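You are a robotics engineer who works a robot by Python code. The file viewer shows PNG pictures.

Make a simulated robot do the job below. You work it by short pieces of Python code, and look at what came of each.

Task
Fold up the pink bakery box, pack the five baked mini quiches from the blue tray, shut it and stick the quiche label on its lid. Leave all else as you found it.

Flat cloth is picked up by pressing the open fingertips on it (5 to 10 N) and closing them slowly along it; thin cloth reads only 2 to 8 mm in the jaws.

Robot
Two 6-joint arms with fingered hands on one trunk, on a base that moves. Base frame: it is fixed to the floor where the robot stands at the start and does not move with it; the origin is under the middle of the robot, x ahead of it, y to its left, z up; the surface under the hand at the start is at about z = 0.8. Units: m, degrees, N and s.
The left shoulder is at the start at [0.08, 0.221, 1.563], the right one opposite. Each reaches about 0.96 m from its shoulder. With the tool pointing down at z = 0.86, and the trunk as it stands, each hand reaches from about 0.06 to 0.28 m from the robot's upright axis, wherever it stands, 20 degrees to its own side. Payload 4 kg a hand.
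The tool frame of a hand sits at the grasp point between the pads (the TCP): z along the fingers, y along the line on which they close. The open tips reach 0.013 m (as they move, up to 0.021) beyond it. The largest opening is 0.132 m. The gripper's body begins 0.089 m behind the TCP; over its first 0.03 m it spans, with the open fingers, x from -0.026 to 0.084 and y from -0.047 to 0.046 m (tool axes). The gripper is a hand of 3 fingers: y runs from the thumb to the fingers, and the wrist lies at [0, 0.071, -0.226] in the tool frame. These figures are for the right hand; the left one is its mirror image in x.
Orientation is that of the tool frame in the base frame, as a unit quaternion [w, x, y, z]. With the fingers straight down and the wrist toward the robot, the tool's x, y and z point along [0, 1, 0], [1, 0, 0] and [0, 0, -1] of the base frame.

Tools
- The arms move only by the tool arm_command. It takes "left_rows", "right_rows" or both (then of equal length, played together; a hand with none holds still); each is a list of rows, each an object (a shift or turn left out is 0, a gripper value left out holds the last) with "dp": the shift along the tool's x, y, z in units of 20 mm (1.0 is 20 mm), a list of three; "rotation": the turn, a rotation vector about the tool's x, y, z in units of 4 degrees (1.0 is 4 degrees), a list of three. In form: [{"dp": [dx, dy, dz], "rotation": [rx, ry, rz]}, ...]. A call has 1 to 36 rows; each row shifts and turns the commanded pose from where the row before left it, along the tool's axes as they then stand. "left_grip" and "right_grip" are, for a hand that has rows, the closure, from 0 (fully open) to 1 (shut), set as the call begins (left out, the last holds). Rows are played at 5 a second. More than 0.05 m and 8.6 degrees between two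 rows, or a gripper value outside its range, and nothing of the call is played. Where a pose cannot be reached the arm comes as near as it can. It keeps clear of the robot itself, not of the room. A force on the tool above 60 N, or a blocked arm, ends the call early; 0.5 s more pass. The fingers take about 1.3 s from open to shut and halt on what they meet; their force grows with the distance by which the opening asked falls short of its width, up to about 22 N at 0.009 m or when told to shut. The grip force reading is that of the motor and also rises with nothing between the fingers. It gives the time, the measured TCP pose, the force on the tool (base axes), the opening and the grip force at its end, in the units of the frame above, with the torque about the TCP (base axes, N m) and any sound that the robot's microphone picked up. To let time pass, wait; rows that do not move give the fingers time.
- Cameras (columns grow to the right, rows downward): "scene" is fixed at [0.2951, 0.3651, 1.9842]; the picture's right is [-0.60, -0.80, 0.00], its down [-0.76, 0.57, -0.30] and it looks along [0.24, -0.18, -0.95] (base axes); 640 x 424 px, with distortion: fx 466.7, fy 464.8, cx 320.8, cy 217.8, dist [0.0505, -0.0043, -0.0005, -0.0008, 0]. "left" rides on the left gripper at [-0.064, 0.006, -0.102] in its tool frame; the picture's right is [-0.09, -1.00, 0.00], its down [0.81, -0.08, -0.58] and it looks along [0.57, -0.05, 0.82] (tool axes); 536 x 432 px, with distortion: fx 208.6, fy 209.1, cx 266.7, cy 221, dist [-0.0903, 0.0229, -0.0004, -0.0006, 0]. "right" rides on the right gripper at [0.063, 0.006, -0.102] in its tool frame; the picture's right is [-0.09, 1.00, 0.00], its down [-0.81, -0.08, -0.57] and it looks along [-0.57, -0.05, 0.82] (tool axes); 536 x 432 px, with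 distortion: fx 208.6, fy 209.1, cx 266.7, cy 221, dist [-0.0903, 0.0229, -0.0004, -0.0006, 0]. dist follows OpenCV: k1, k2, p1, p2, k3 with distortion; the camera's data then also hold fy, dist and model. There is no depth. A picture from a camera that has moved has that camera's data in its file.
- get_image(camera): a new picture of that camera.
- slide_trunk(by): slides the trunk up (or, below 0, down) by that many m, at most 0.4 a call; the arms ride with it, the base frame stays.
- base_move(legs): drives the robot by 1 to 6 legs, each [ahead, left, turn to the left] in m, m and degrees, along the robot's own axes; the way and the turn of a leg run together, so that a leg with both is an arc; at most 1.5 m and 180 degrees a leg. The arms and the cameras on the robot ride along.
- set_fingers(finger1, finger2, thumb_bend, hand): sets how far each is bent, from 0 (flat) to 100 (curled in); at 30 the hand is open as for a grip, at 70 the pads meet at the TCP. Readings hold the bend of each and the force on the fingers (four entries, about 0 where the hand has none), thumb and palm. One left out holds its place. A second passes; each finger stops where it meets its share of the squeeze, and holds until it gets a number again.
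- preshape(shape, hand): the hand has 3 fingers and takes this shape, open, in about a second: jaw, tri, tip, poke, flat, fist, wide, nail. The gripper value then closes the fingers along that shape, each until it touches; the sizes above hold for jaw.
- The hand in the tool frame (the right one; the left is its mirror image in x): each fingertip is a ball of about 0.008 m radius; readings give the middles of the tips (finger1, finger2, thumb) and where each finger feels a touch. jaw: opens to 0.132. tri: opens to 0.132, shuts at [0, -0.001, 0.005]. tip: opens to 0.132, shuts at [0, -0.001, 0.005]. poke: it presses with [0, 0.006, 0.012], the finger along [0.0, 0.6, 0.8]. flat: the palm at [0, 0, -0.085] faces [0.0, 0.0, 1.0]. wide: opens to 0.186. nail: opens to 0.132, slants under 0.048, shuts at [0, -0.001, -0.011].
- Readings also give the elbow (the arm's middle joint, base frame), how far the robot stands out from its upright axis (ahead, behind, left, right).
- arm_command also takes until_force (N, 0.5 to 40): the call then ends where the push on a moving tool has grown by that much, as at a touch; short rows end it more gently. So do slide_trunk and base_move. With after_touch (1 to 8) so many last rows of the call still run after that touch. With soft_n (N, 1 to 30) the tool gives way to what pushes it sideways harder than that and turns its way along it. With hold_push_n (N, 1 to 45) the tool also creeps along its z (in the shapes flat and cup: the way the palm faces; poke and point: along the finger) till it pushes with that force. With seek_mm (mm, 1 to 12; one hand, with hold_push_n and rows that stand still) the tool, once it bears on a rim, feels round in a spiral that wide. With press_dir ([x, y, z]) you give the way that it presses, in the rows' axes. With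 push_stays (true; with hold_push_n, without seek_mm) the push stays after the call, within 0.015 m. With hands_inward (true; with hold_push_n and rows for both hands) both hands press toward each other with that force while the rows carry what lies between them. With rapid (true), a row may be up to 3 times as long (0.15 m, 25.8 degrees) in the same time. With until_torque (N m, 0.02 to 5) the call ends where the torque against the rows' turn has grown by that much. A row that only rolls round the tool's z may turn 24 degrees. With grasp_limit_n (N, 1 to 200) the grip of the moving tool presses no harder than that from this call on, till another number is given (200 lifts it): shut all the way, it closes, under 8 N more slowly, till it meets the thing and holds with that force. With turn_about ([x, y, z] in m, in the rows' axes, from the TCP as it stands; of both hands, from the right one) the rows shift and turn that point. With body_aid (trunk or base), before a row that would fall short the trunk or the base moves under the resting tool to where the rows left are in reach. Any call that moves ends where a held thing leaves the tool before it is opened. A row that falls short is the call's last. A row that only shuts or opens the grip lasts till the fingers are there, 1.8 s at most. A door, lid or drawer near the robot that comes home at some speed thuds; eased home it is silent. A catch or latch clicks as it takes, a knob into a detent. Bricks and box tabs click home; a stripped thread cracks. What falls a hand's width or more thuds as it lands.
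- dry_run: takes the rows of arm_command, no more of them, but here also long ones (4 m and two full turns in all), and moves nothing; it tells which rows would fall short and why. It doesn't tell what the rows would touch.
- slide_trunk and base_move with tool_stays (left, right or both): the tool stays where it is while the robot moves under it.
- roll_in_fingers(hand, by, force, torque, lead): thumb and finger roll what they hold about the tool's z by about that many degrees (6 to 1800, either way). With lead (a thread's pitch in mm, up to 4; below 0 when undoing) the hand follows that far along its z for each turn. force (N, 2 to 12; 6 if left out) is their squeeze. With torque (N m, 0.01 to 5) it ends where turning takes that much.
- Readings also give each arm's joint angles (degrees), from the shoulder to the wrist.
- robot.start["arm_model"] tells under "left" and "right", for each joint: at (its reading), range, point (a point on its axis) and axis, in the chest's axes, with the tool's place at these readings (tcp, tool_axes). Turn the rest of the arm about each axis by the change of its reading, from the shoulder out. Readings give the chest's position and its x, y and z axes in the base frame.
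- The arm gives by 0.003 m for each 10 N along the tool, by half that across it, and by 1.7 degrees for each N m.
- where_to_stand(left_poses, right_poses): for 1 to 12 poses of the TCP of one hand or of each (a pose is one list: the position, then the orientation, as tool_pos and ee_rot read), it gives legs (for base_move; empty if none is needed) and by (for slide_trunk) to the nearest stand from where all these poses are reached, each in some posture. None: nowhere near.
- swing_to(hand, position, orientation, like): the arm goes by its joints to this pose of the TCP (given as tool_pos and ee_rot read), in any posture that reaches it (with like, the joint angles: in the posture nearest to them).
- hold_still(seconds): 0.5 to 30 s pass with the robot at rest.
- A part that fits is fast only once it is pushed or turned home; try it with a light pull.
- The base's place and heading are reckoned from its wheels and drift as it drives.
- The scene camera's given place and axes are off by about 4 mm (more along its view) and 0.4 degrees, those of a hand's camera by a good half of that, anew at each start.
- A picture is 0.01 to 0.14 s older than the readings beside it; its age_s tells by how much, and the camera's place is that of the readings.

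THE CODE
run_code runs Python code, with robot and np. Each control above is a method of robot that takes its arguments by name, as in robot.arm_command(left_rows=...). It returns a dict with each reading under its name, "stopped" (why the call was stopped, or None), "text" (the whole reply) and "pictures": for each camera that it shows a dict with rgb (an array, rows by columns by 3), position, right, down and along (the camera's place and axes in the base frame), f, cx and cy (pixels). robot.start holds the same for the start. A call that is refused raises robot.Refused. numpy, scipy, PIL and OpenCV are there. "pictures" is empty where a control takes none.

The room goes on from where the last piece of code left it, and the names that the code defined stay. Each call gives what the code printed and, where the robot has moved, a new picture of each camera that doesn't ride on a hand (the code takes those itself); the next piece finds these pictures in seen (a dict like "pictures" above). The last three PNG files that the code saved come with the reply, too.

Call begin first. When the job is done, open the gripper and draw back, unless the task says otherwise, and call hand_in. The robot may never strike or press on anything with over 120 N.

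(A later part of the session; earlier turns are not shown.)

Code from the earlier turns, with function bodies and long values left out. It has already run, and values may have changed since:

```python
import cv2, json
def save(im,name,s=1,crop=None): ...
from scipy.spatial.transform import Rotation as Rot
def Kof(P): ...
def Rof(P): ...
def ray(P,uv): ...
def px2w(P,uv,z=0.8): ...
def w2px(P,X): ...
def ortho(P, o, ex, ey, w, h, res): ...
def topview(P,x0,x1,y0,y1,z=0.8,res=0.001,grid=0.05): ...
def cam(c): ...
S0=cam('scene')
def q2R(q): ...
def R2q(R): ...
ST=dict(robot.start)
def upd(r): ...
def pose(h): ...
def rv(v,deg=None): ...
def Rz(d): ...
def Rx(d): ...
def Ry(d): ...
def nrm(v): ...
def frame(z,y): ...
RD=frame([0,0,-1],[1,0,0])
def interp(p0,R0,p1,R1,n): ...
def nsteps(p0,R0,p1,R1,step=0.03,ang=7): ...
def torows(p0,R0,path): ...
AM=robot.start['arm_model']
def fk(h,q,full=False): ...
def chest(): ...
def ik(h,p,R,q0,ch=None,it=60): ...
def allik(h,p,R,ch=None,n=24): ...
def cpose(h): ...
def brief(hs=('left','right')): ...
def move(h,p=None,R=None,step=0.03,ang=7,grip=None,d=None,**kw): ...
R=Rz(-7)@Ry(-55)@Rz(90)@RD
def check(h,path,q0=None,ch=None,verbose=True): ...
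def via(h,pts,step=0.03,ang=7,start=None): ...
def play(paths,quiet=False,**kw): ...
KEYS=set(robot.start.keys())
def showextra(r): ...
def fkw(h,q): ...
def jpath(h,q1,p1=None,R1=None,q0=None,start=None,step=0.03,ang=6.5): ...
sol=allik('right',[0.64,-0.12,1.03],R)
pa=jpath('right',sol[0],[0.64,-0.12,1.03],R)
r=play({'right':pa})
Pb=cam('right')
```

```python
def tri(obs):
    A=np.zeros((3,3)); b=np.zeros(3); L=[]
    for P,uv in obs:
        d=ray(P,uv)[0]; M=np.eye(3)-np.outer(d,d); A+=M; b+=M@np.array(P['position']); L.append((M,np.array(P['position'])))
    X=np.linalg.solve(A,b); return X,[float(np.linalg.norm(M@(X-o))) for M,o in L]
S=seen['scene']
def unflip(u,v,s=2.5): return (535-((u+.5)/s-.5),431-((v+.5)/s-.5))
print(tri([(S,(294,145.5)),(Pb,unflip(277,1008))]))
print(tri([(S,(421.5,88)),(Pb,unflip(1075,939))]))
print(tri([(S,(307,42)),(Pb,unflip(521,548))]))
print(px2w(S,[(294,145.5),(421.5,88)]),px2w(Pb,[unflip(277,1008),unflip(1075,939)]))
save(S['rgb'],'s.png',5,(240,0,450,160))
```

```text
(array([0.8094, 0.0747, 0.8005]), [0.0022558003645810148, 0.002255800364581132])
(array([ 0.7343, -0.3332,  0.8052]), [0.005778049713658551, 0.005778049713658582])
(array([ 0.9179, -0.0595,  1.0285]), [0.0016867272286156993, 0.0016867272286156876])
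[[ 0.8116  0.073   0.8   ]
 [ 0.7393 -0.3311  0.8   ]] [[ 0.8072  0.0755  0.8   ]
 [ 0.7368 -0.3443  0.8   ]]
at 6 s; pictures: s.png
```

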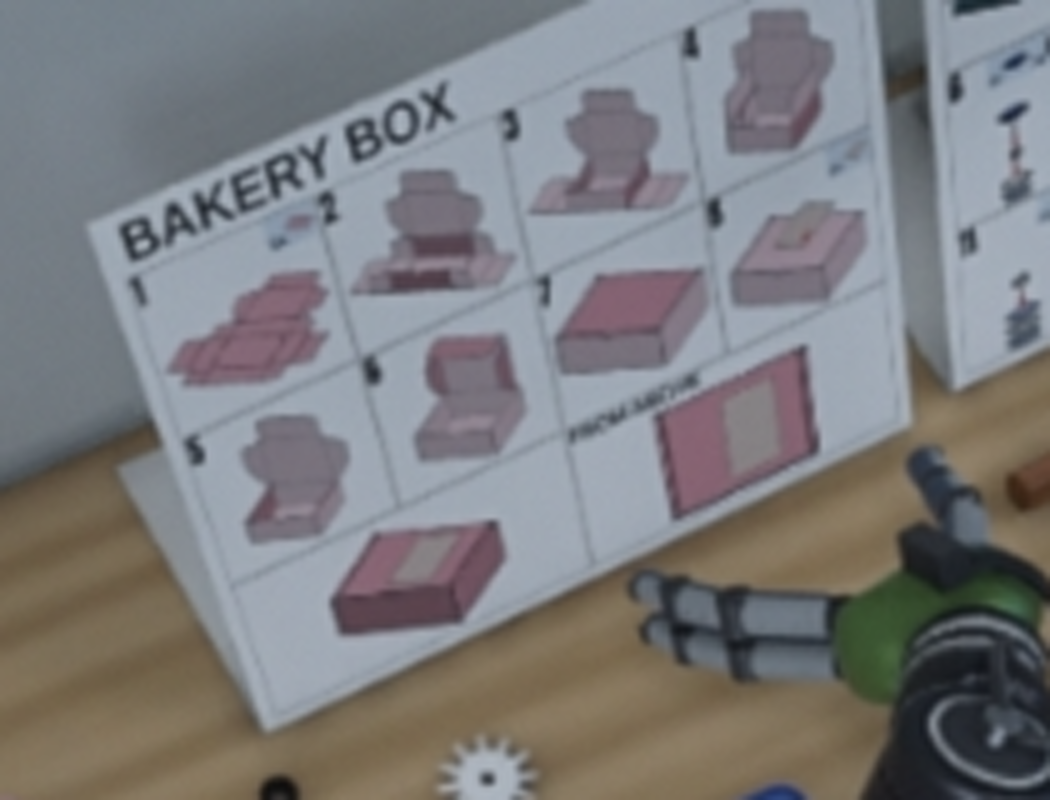

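```python
b0=np.array([0.809,0.075,0.8]); be=nrm([-0.172,-0.985,0]); bh=nrm([0.985,-0.172,0]); bu=nrm(bh*0.130+np.array([0,0,0.228])); bn=np.cross(bu,be); bn*=-np.sign(bn[0]); print(bn)
Rb=frame(-bn,-be)
def boardview(u,v,dist=0.16):
    c=b0+be*u+bu*v+bn*dist
    p=c-Rb@np.array([0.063,0.006,-0.102])
    pa=via('right',[(p,Rb)]); w,m,_=check('right',pa)
    if w>2e-3: return None
    play({'right':pa}); return cam('right')
PB=[]
for i,(u,v) in enumerate([(0.11,0.165),(0.30,0.165),(0.30,0.10)]):
    P=boardview(u,v)
    if P is None: continue
    PB.append(P)
    v0=0.28 if i<2 else 0.18
    save(ortho(P,b0+be*(u-0.12)+bu*v0,be,-bu,0.24,0.18,0.0002),'b%d.png'%i)
```

```text
[-0.8558  0.1494  0.4953]
check right err 0.0545 margin 0.0 [-25.  56.   0.   2. -75. -67.   6.]
check right err 0.0002 margin 32.9 [ -9.  36.   0.  35. -75. -58. -11.]
t=8.0 stop=None
 R p=[0.8167, -0.2379, 1.0268] F=[1.0, -0.2, -0.3] w=0.1320 gf=0.0 q=[-9, 34, 0, 40, -73, -59, -14]
check right err 0.0001 margin 19.9 [-10.  38.   0.  22. -82. -57.   3.]
t=9.3 stop=None
 R p=[0.7873, -0.2303, 0.9711] F=[-0.6, -0.2, -0.1] w=0.1320 gf=0.0 q=[-10, 36, 0, 26, -80, -58, 1]
at 9 s; pictures: scene, b1.png, b2.png
```

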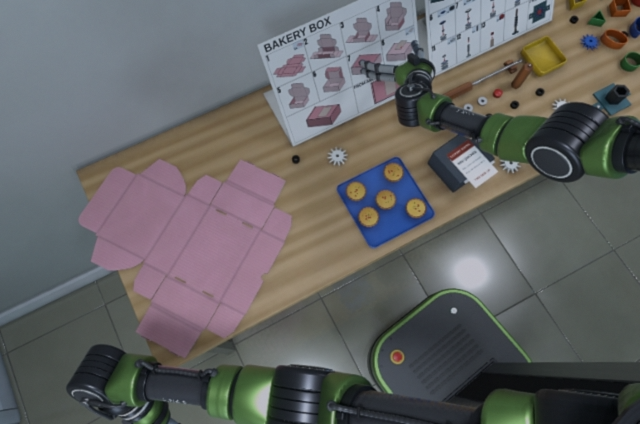

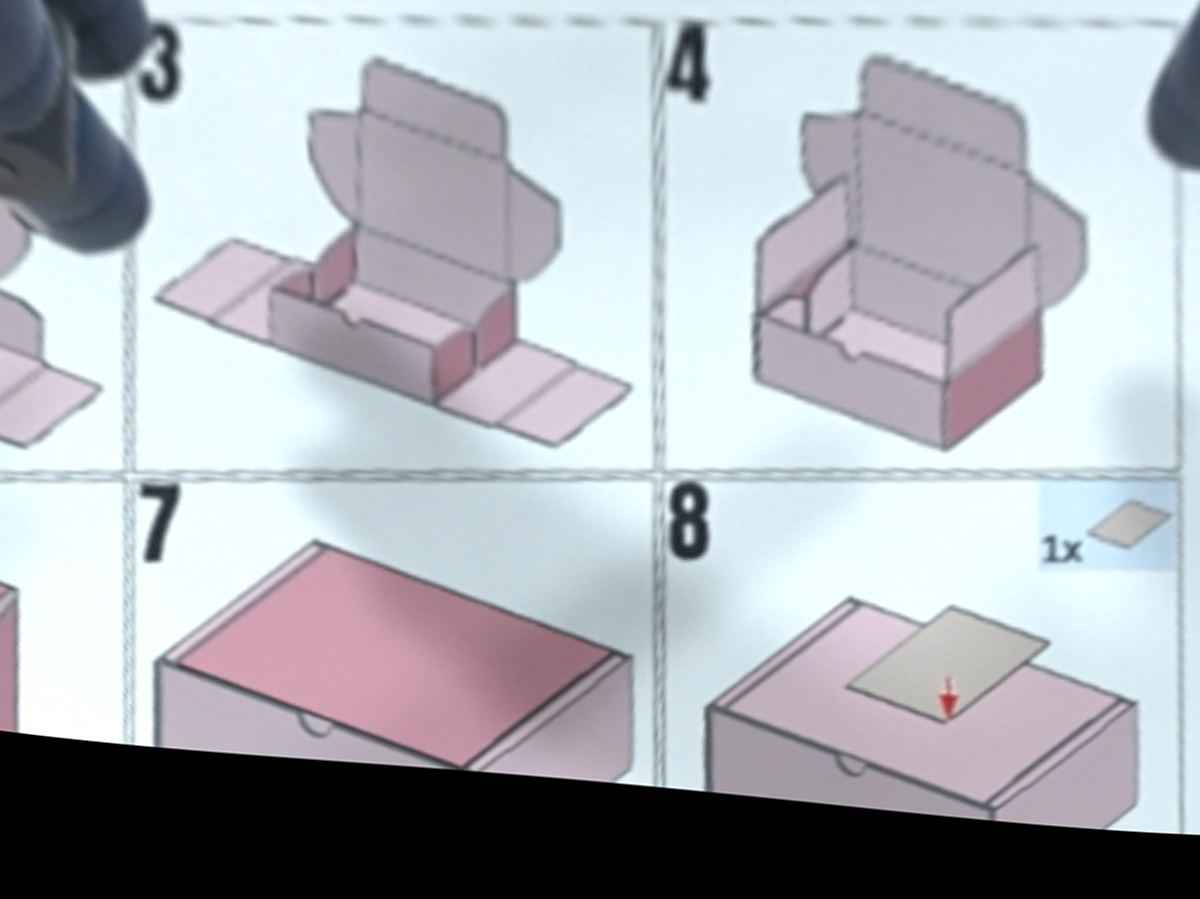

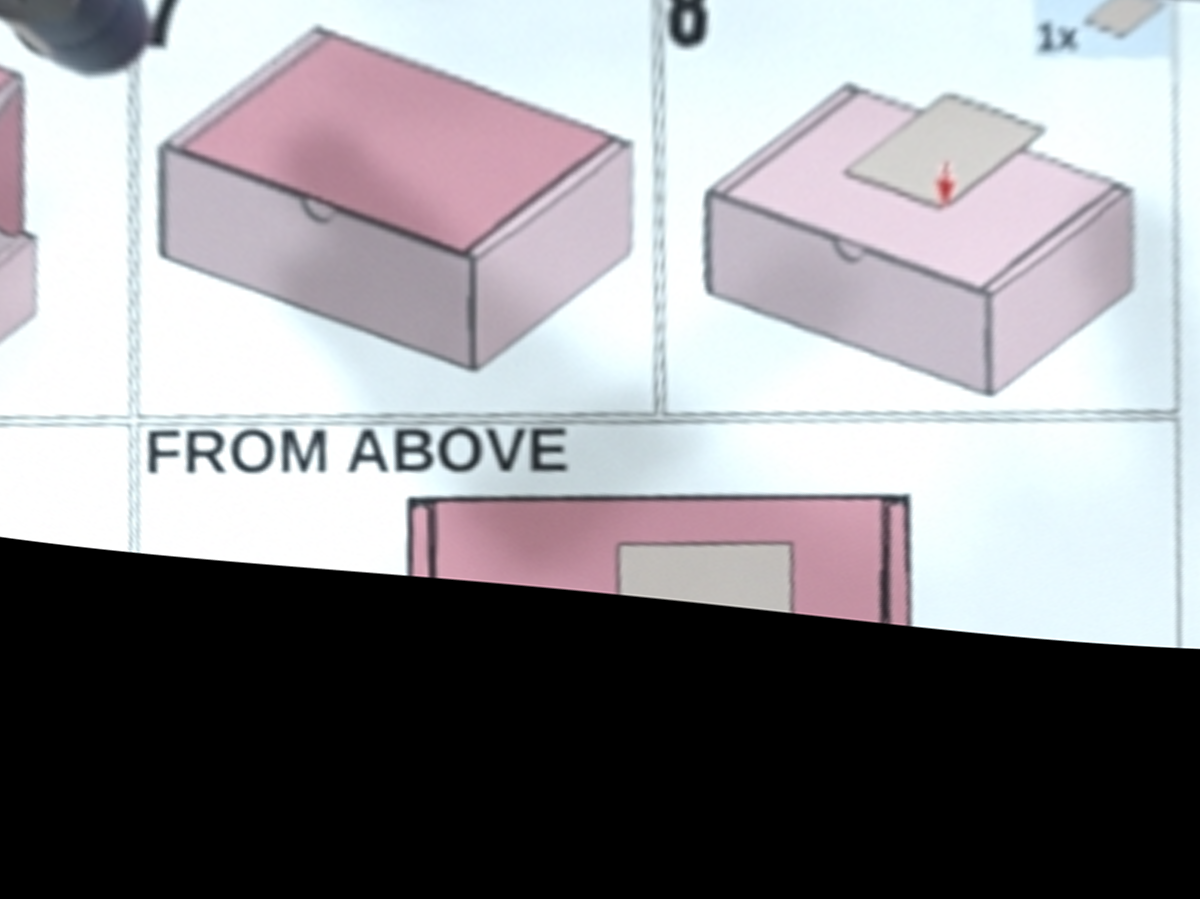

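```python
P=boardview(0.19,0.14,0.19)
if P is not None:
    save(ortho(P,b0+be*(0.0)+bu*0.29,be,-bu,0.24,0.2,0.0002),'b0.png')
save(ortho(Pb,b0+be*(0.0)+bu*0.30,be,-bu,0.42,0.30,0.0003),'b1.png')
```

```text
check right err 0.0002 margin 18.9 [-21.  43.   0.  21. -75. -67.  -0.]
t=11.6 stop=None
 R p=[0.7988, -0.1204, 1.02] F=[0.6, -0.1, 0.0] w=0.1320 gf=0.0 q=[-21, 40, 0, 27, -74, -68, -3]
at 12 s; pictures: scene, b0.png, b1.png
```

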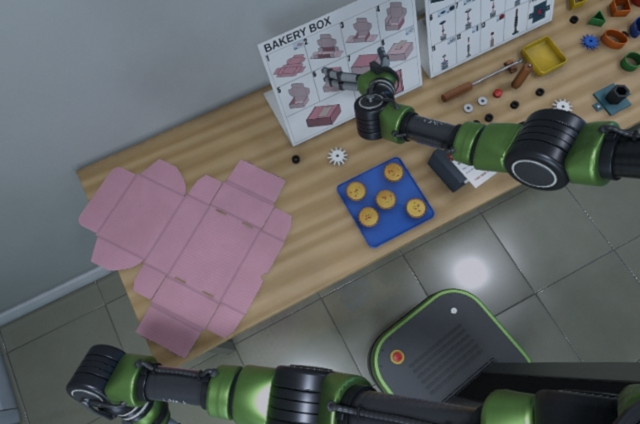

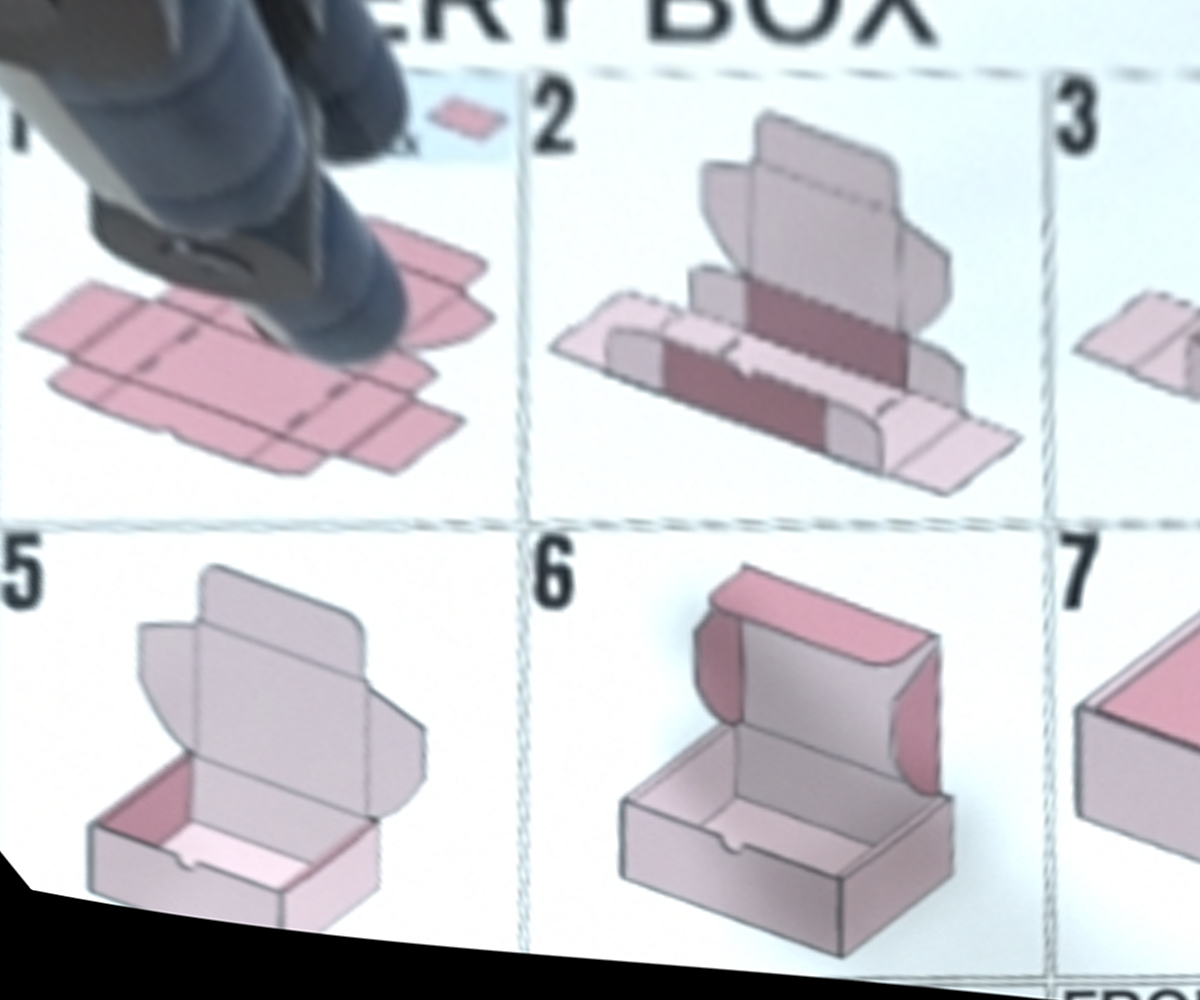

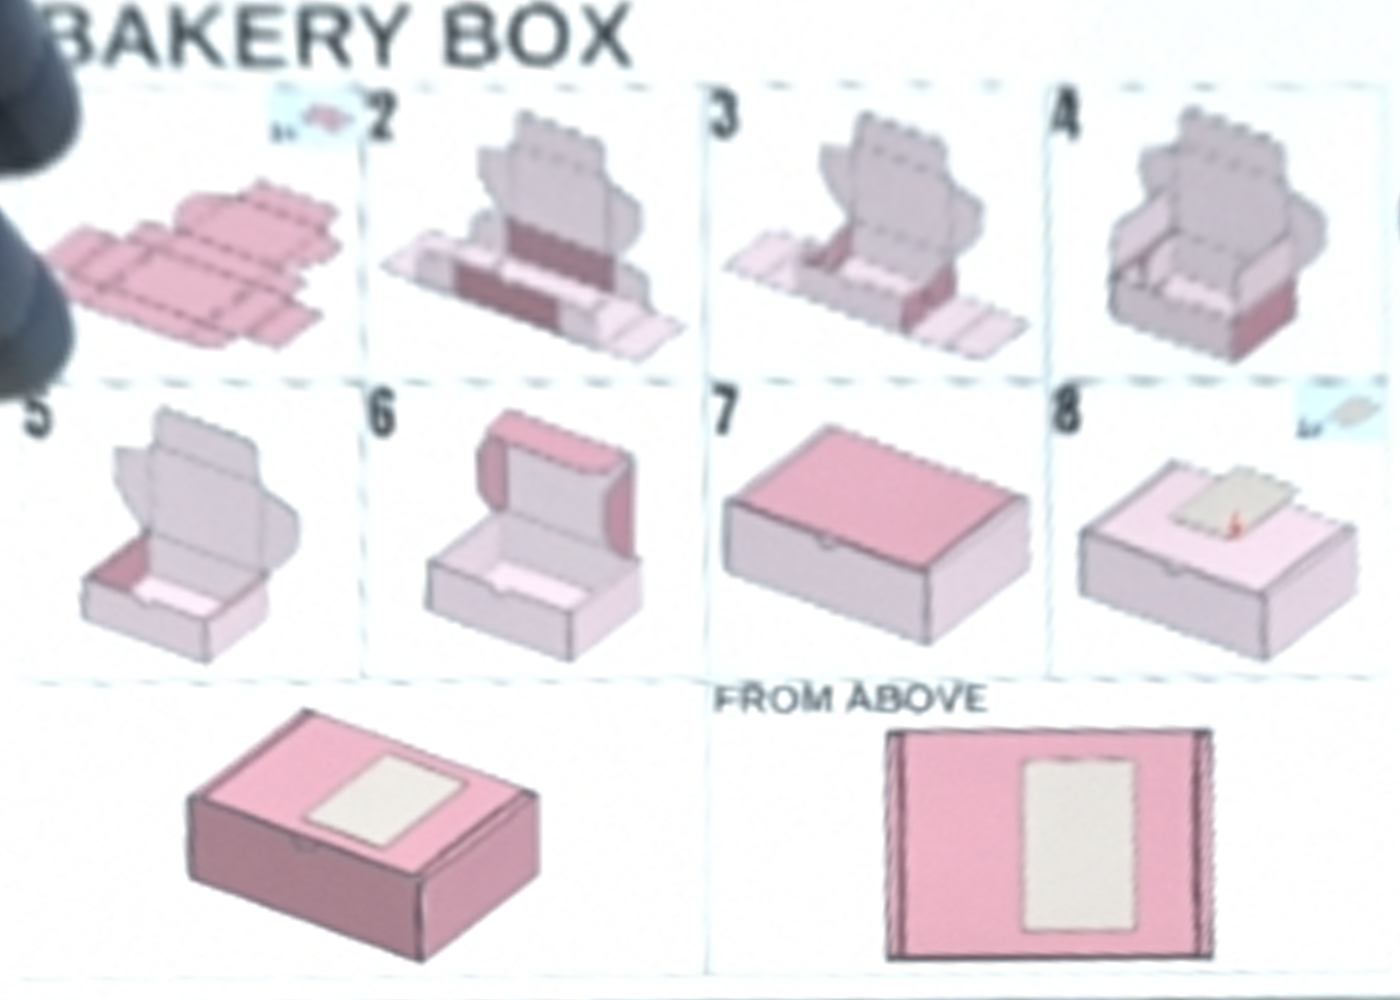

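```python
p,R=pose('right')
Rl=Ry(-5)@Rz(90)@RD
pa=via('right',[(p+bn*0.08,None),([0.56,-0.2,1.05],Ry(-30)@Rz(90)@RD),([0.47,-0.27,1.02],Rl)]); w,m,_=check('right',pa)
if w<2e-3: play({'right':pa})
Pd=cam('right'); save(Pd['rgb'][::-1,::-1],'r.png',2.5)
print(px2w(S0,[(452,290),(372,350),(400,310)],0.25))
```

```text
check right err 0.0001 margin 14.6 [  -3.   -1.    0.  107.  -41. -100.  -95.]
t=15.8 stop=None
 R p=[0.4736, -0.2726, 1.0202] F=[-0.6, -0.2, -0.9] w=0.1320 gf=0.0 q=[-2, -1, 0, 107, -41, -100, -96]
[[ 0.2202 -0.1847  0.25  ]
 [ 0.2294  0.1865  0.25  ]
 [ 0.2781  0.0163  0.25  ]]
at 16 s; pictures: scene, r.png
```

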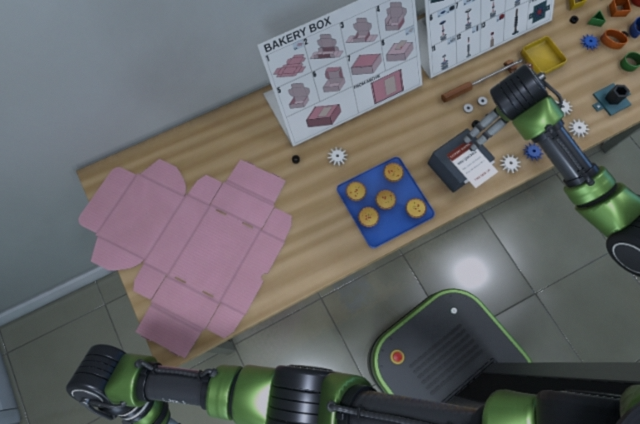

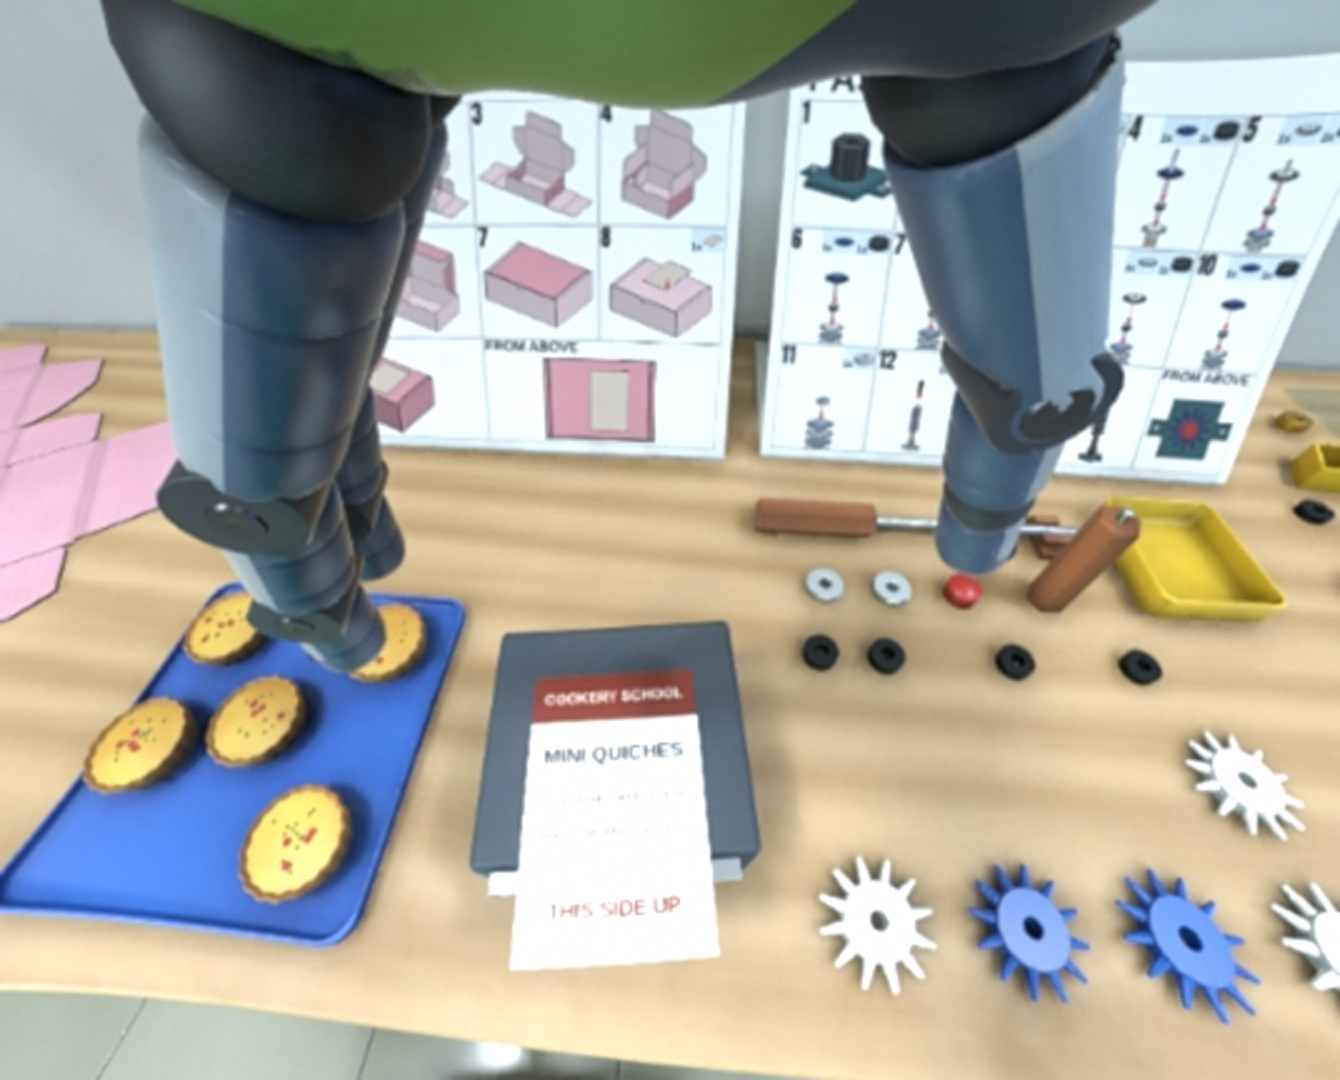

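```python
def call(fn,**kw):
    r=upd(getattr(robot,fn)(**kw)); showextra(r); brief(); print(' base',ST['robot x, y, heading'],'chest',ST['chest position']); return r
def goto(h,p,R,pre=[],maxerr=2e-3,**kw):
    pa=via(h,pre+[(p,R)],step=kw.pop('step',0.03),ang=kw.pop('ang',7)); w,m,_=check(h,pa,verbose=False)
    if w>maxerr or m<1: print('NOT MOVED: path fails',w,m); return None
    return play({h:pa},**kw)
r=call('base_move',legs=[[0.10,0.30,0]])
Rl=Rz(-90)@RD
for p in ([0.55,0.5,1.02],[0.6,0.45,1.0]): print([np.round(q) for q in allik('left',p,Rl)])
```

```text
t=18.2 stop=None
 L p=[0.5214, 0.9493, 0.9733] F=[0.4, 0.2, -0.6] w=0.1319 gf=0.0 q=[46, 38, 0, 43, -29, -109, -49]
 R p=[0.5711, 0.0257, 1.0191] F=[-0.8, -0.5, 0.2] w=0.1320 gf=0.0 q=[-2, -1, 0, 107, -41, -100, -96]
 base [0.1035, 0.3064, 0.1] chest [0.1017, 0.303, 1.5627]
[array([ -14.,    1.,    0.,  105.,  -42., -111.,  -90.]), array([-14.,   1.,   0., 105., 138., 111.,  90.])]
[array([ -19.,   10.,    0.,   90.,  -40., -110.,  -82.]), array([-19.,  10.,   0.,  90., 140., 110.,  98.])]
at 18 s; pictures: scene
```

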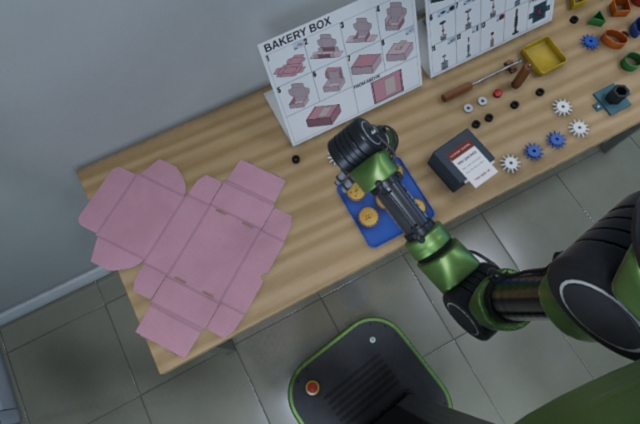

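```python
def jgo(h,p,R,like=None,zmin=None,**kw):
    q0=np.array(ST[h+'_joint angles'],float)
    sols=allik(h,p,R)
    if not sols: print('no ik'); return None
    ref=q0 if like is None else np.array(like,float)
    q1=min(sols,key=lambda q:np.abs(q-ref).sum())
    pa=jpath(h,q1,p,R); pts=np.array([x for x,_ in pa])
    if zmin is not None and pts[:,2].min()<zmin: print('NOT MOVED: dips to',pts[:,2].min()); return None
    return play({h:pa},**kw)
Rl=Rz(10)@Ry(-10)@Rz(-90)@RD
r=jgo('left',[0.60,0.55,1.0],Rl,zmin=0.92)
L1=cam('left'); save(L1['rgb'][::-1,::-1],'l.png',2.5)
```

```text
t=22.4 stop=None
 L p=[0.5986, 0.5511, 1.0002] F=[-0.2, 0.2, 0.6] w=0.1319 gf=0.0 q=[-7, 2, 0, 100, -42, -102, -78]
at 22 s; pictures: scene, l.png
```

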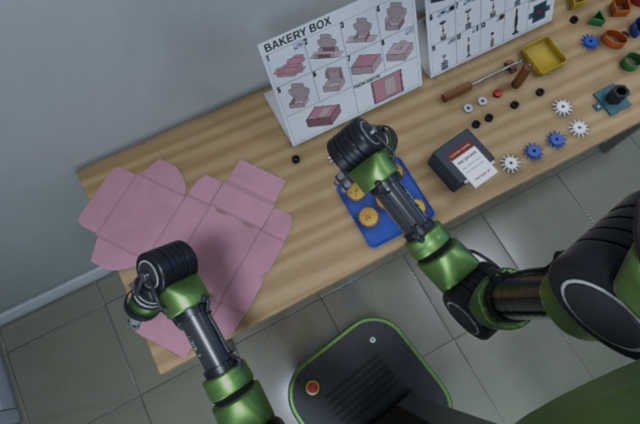

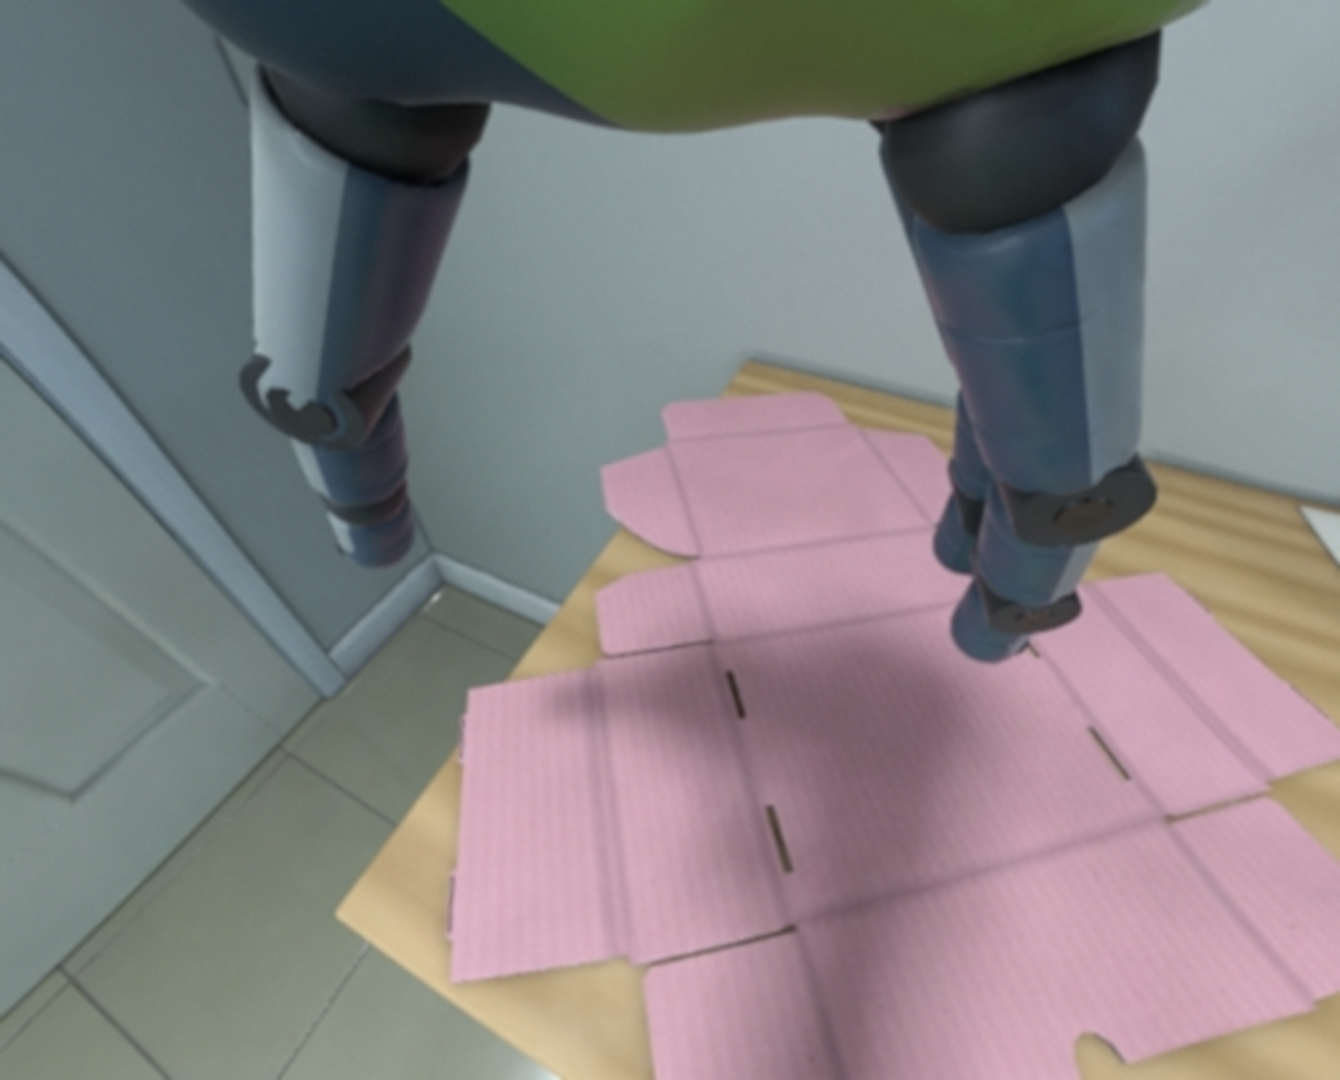

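```python
r=goto('left',[0.58,0.72,1.05],Rl)
Rr=Rz(15)@Ry(-0)@Rz(90)@RD
r=goto('right',[0.60,0.27,0.98],Rr)
R1=cam('right'); save(R1['rgb'][::-1,::-1],'r.png',2.5)
L2=cam('left')
save(topview(R1,0.45,1.1,0.1,0.75,res=0.0005),'t1.png')
save(topview(L1,0.45,1.1,0.1,0.75,res=0.0005),'t2.png')
```

```text
t=24.2 stop=None
 L p=[0.5849, 0.7228, 1.0513] F=[1.0, 0.3, 0.6] w=0.1319 gf=0.1 q=[18, 4, 0, 107, -38, -94, -102]
t=27.0 stop=None
 R p=[0.5988, 0.268, 0.9809] F=[0.0, 0.2, 0.3] w=0.1320 gf=0.1 q=[-32, 14, 0, 82, -40, -106, -80]
at 27 s; pictures: scene, r.png, t1.png, t2.png
```

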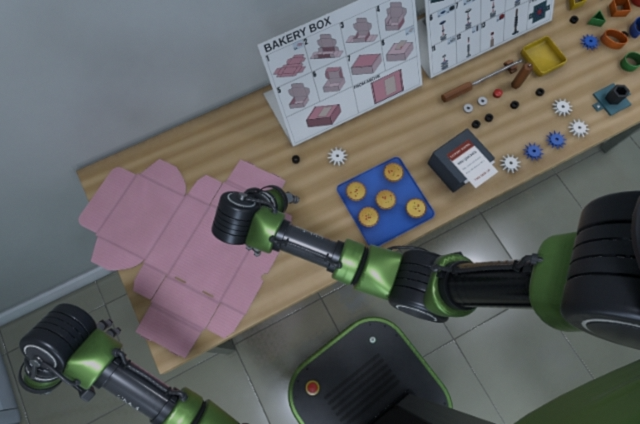

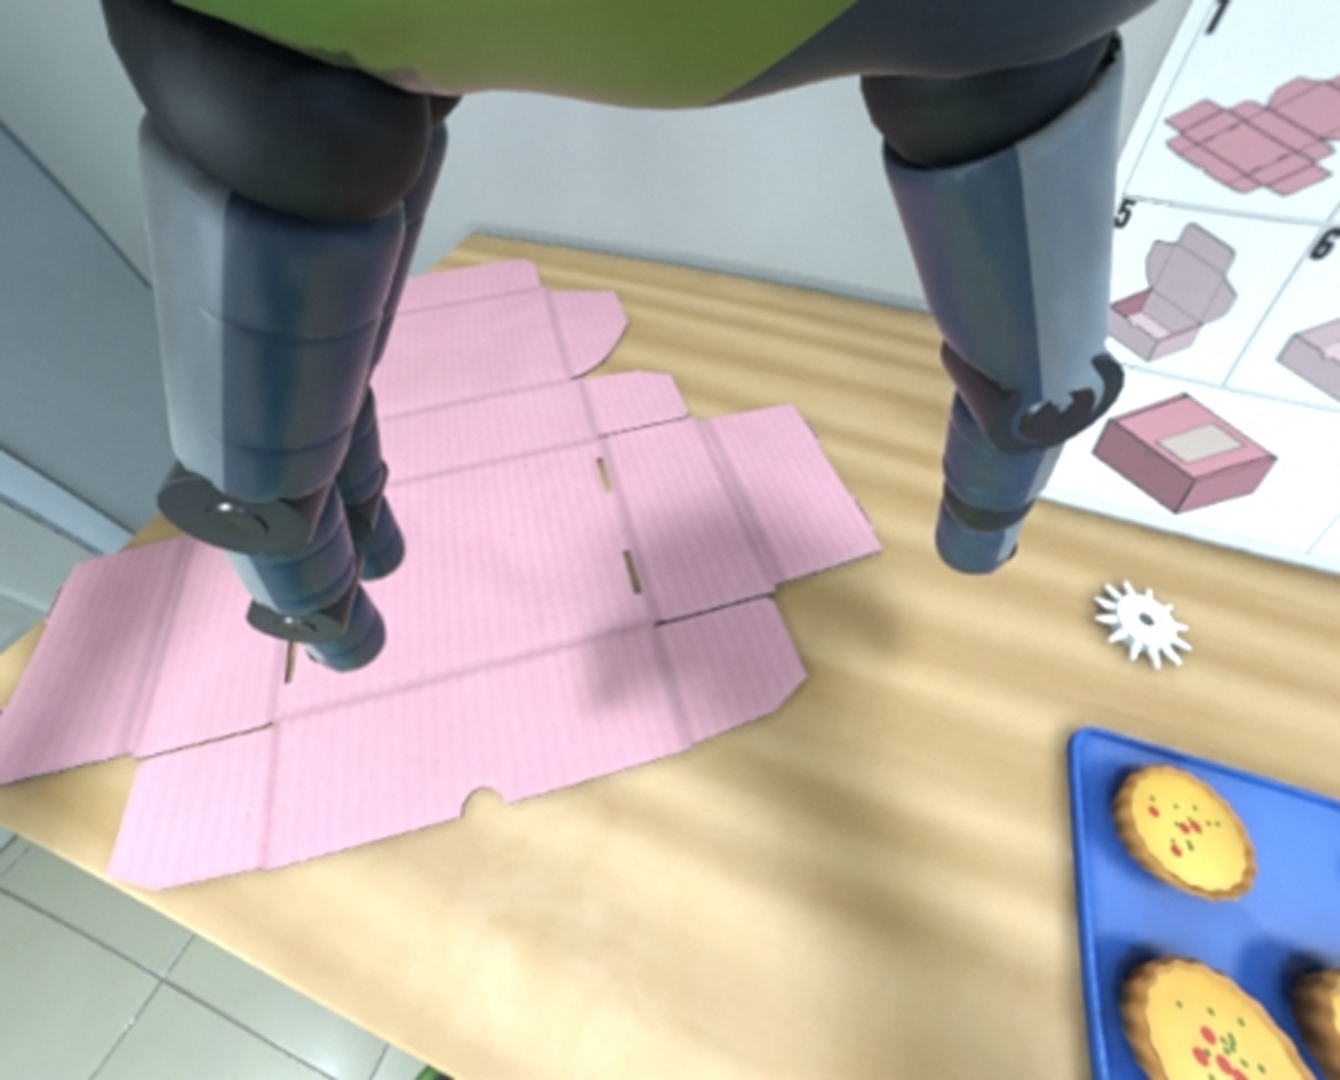

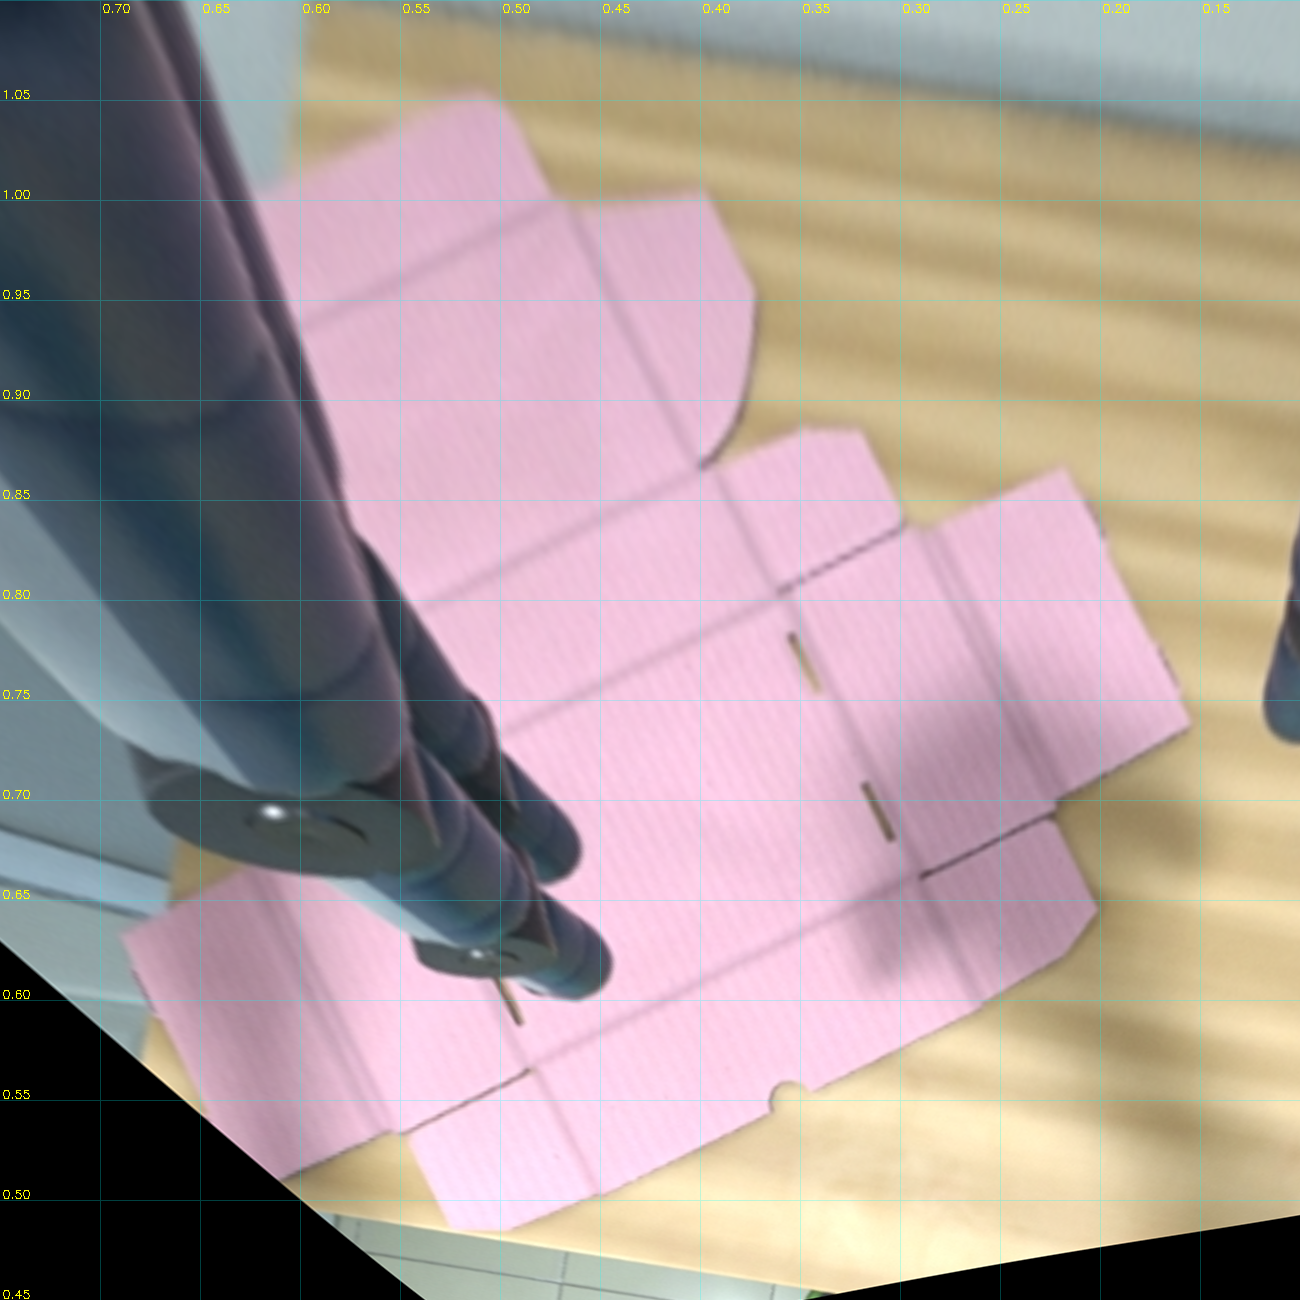

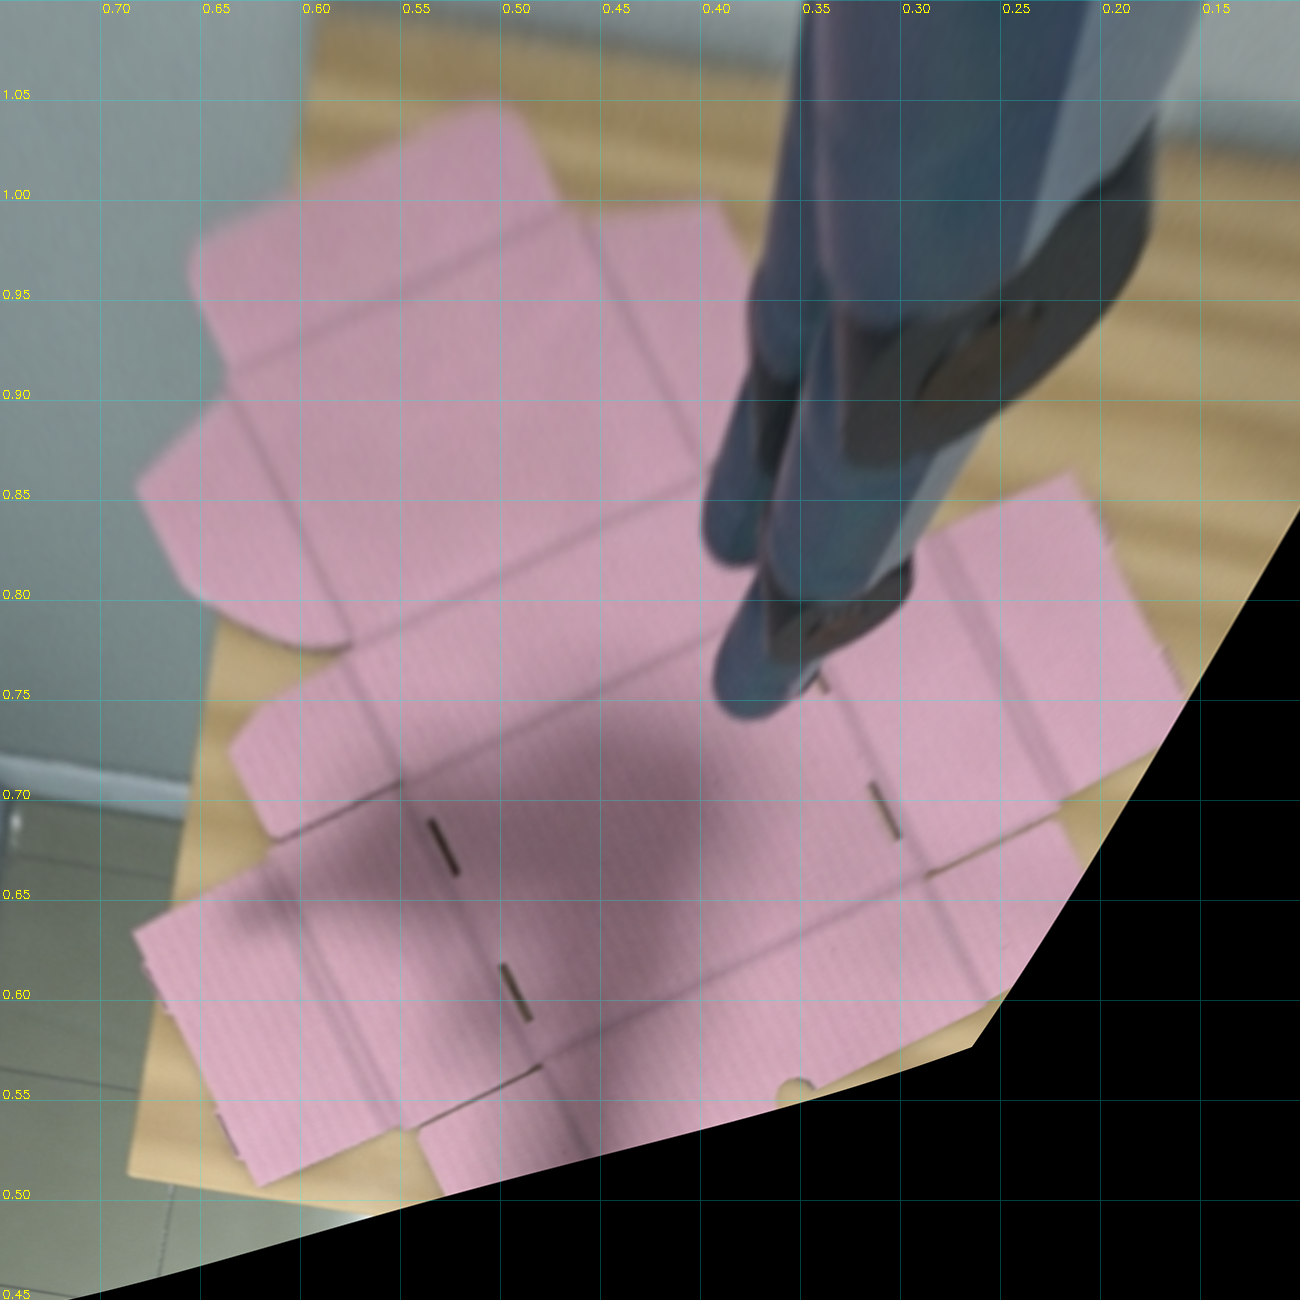

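```python
BOX={'c':np.array([0.6855,0.421,0.8]),'yaw':26.1}
def B(p): return BOX['c']+np.array(p,float)@Rz(BOX['yaw']).T
def BR(R): return Rz(BOX['yaw'])@R
def toB(p): return (np.array(p,float)-BOX['c'])@Rz(BOX['yaw'])
def boxview(P,x0=-0.18,x1=0.39,y0=-0.29,y1=0.29,z=0.002,res=0.0005,grid=0.02):
    Rb_=Rz(BOX['yaw'])
    im=ortho(P,B([x1,y1,z]),-Rb_[:,1],-Rb_[:,0],y1-y0,x1-x0,res).copy(); ov=im.copy()
    for x in np.arange(np.ceil(x0/grid)*grid,x1,grid):
        r_=int(round((x1-x)/res)); cv2.line(ov,(0,r_),(im.shape[1],r_),(0,90,255),1)
        for a in(im,ov): cv2.putText(a,'%d'%round(x*1000),(2,r_-2),0,0.4,(0,0,0),1)
    for y in np.arange(np.ceil(y0/grid)*grid,y1,grid):
        c_=int(round((y1-y)/res)); cv2.line(ov,(c_,0),(c_,im.shape[0]),(0,90,255),1)
        for a in(im,ov): cv2.putText(a,'%d'%round(y*1000),(c_+2,12),0,0.4,(0,0,0),1)
    return cv2.addWeighted(im,0.8,ov,0.2,0)
save(boxview(R1),'t1.png'); save(boxview(L1),'t2.png'); save(boxview(S0),'t3.png')
```

```text
at 27 s; pictures: t1.png, t2.png, t3.png
```

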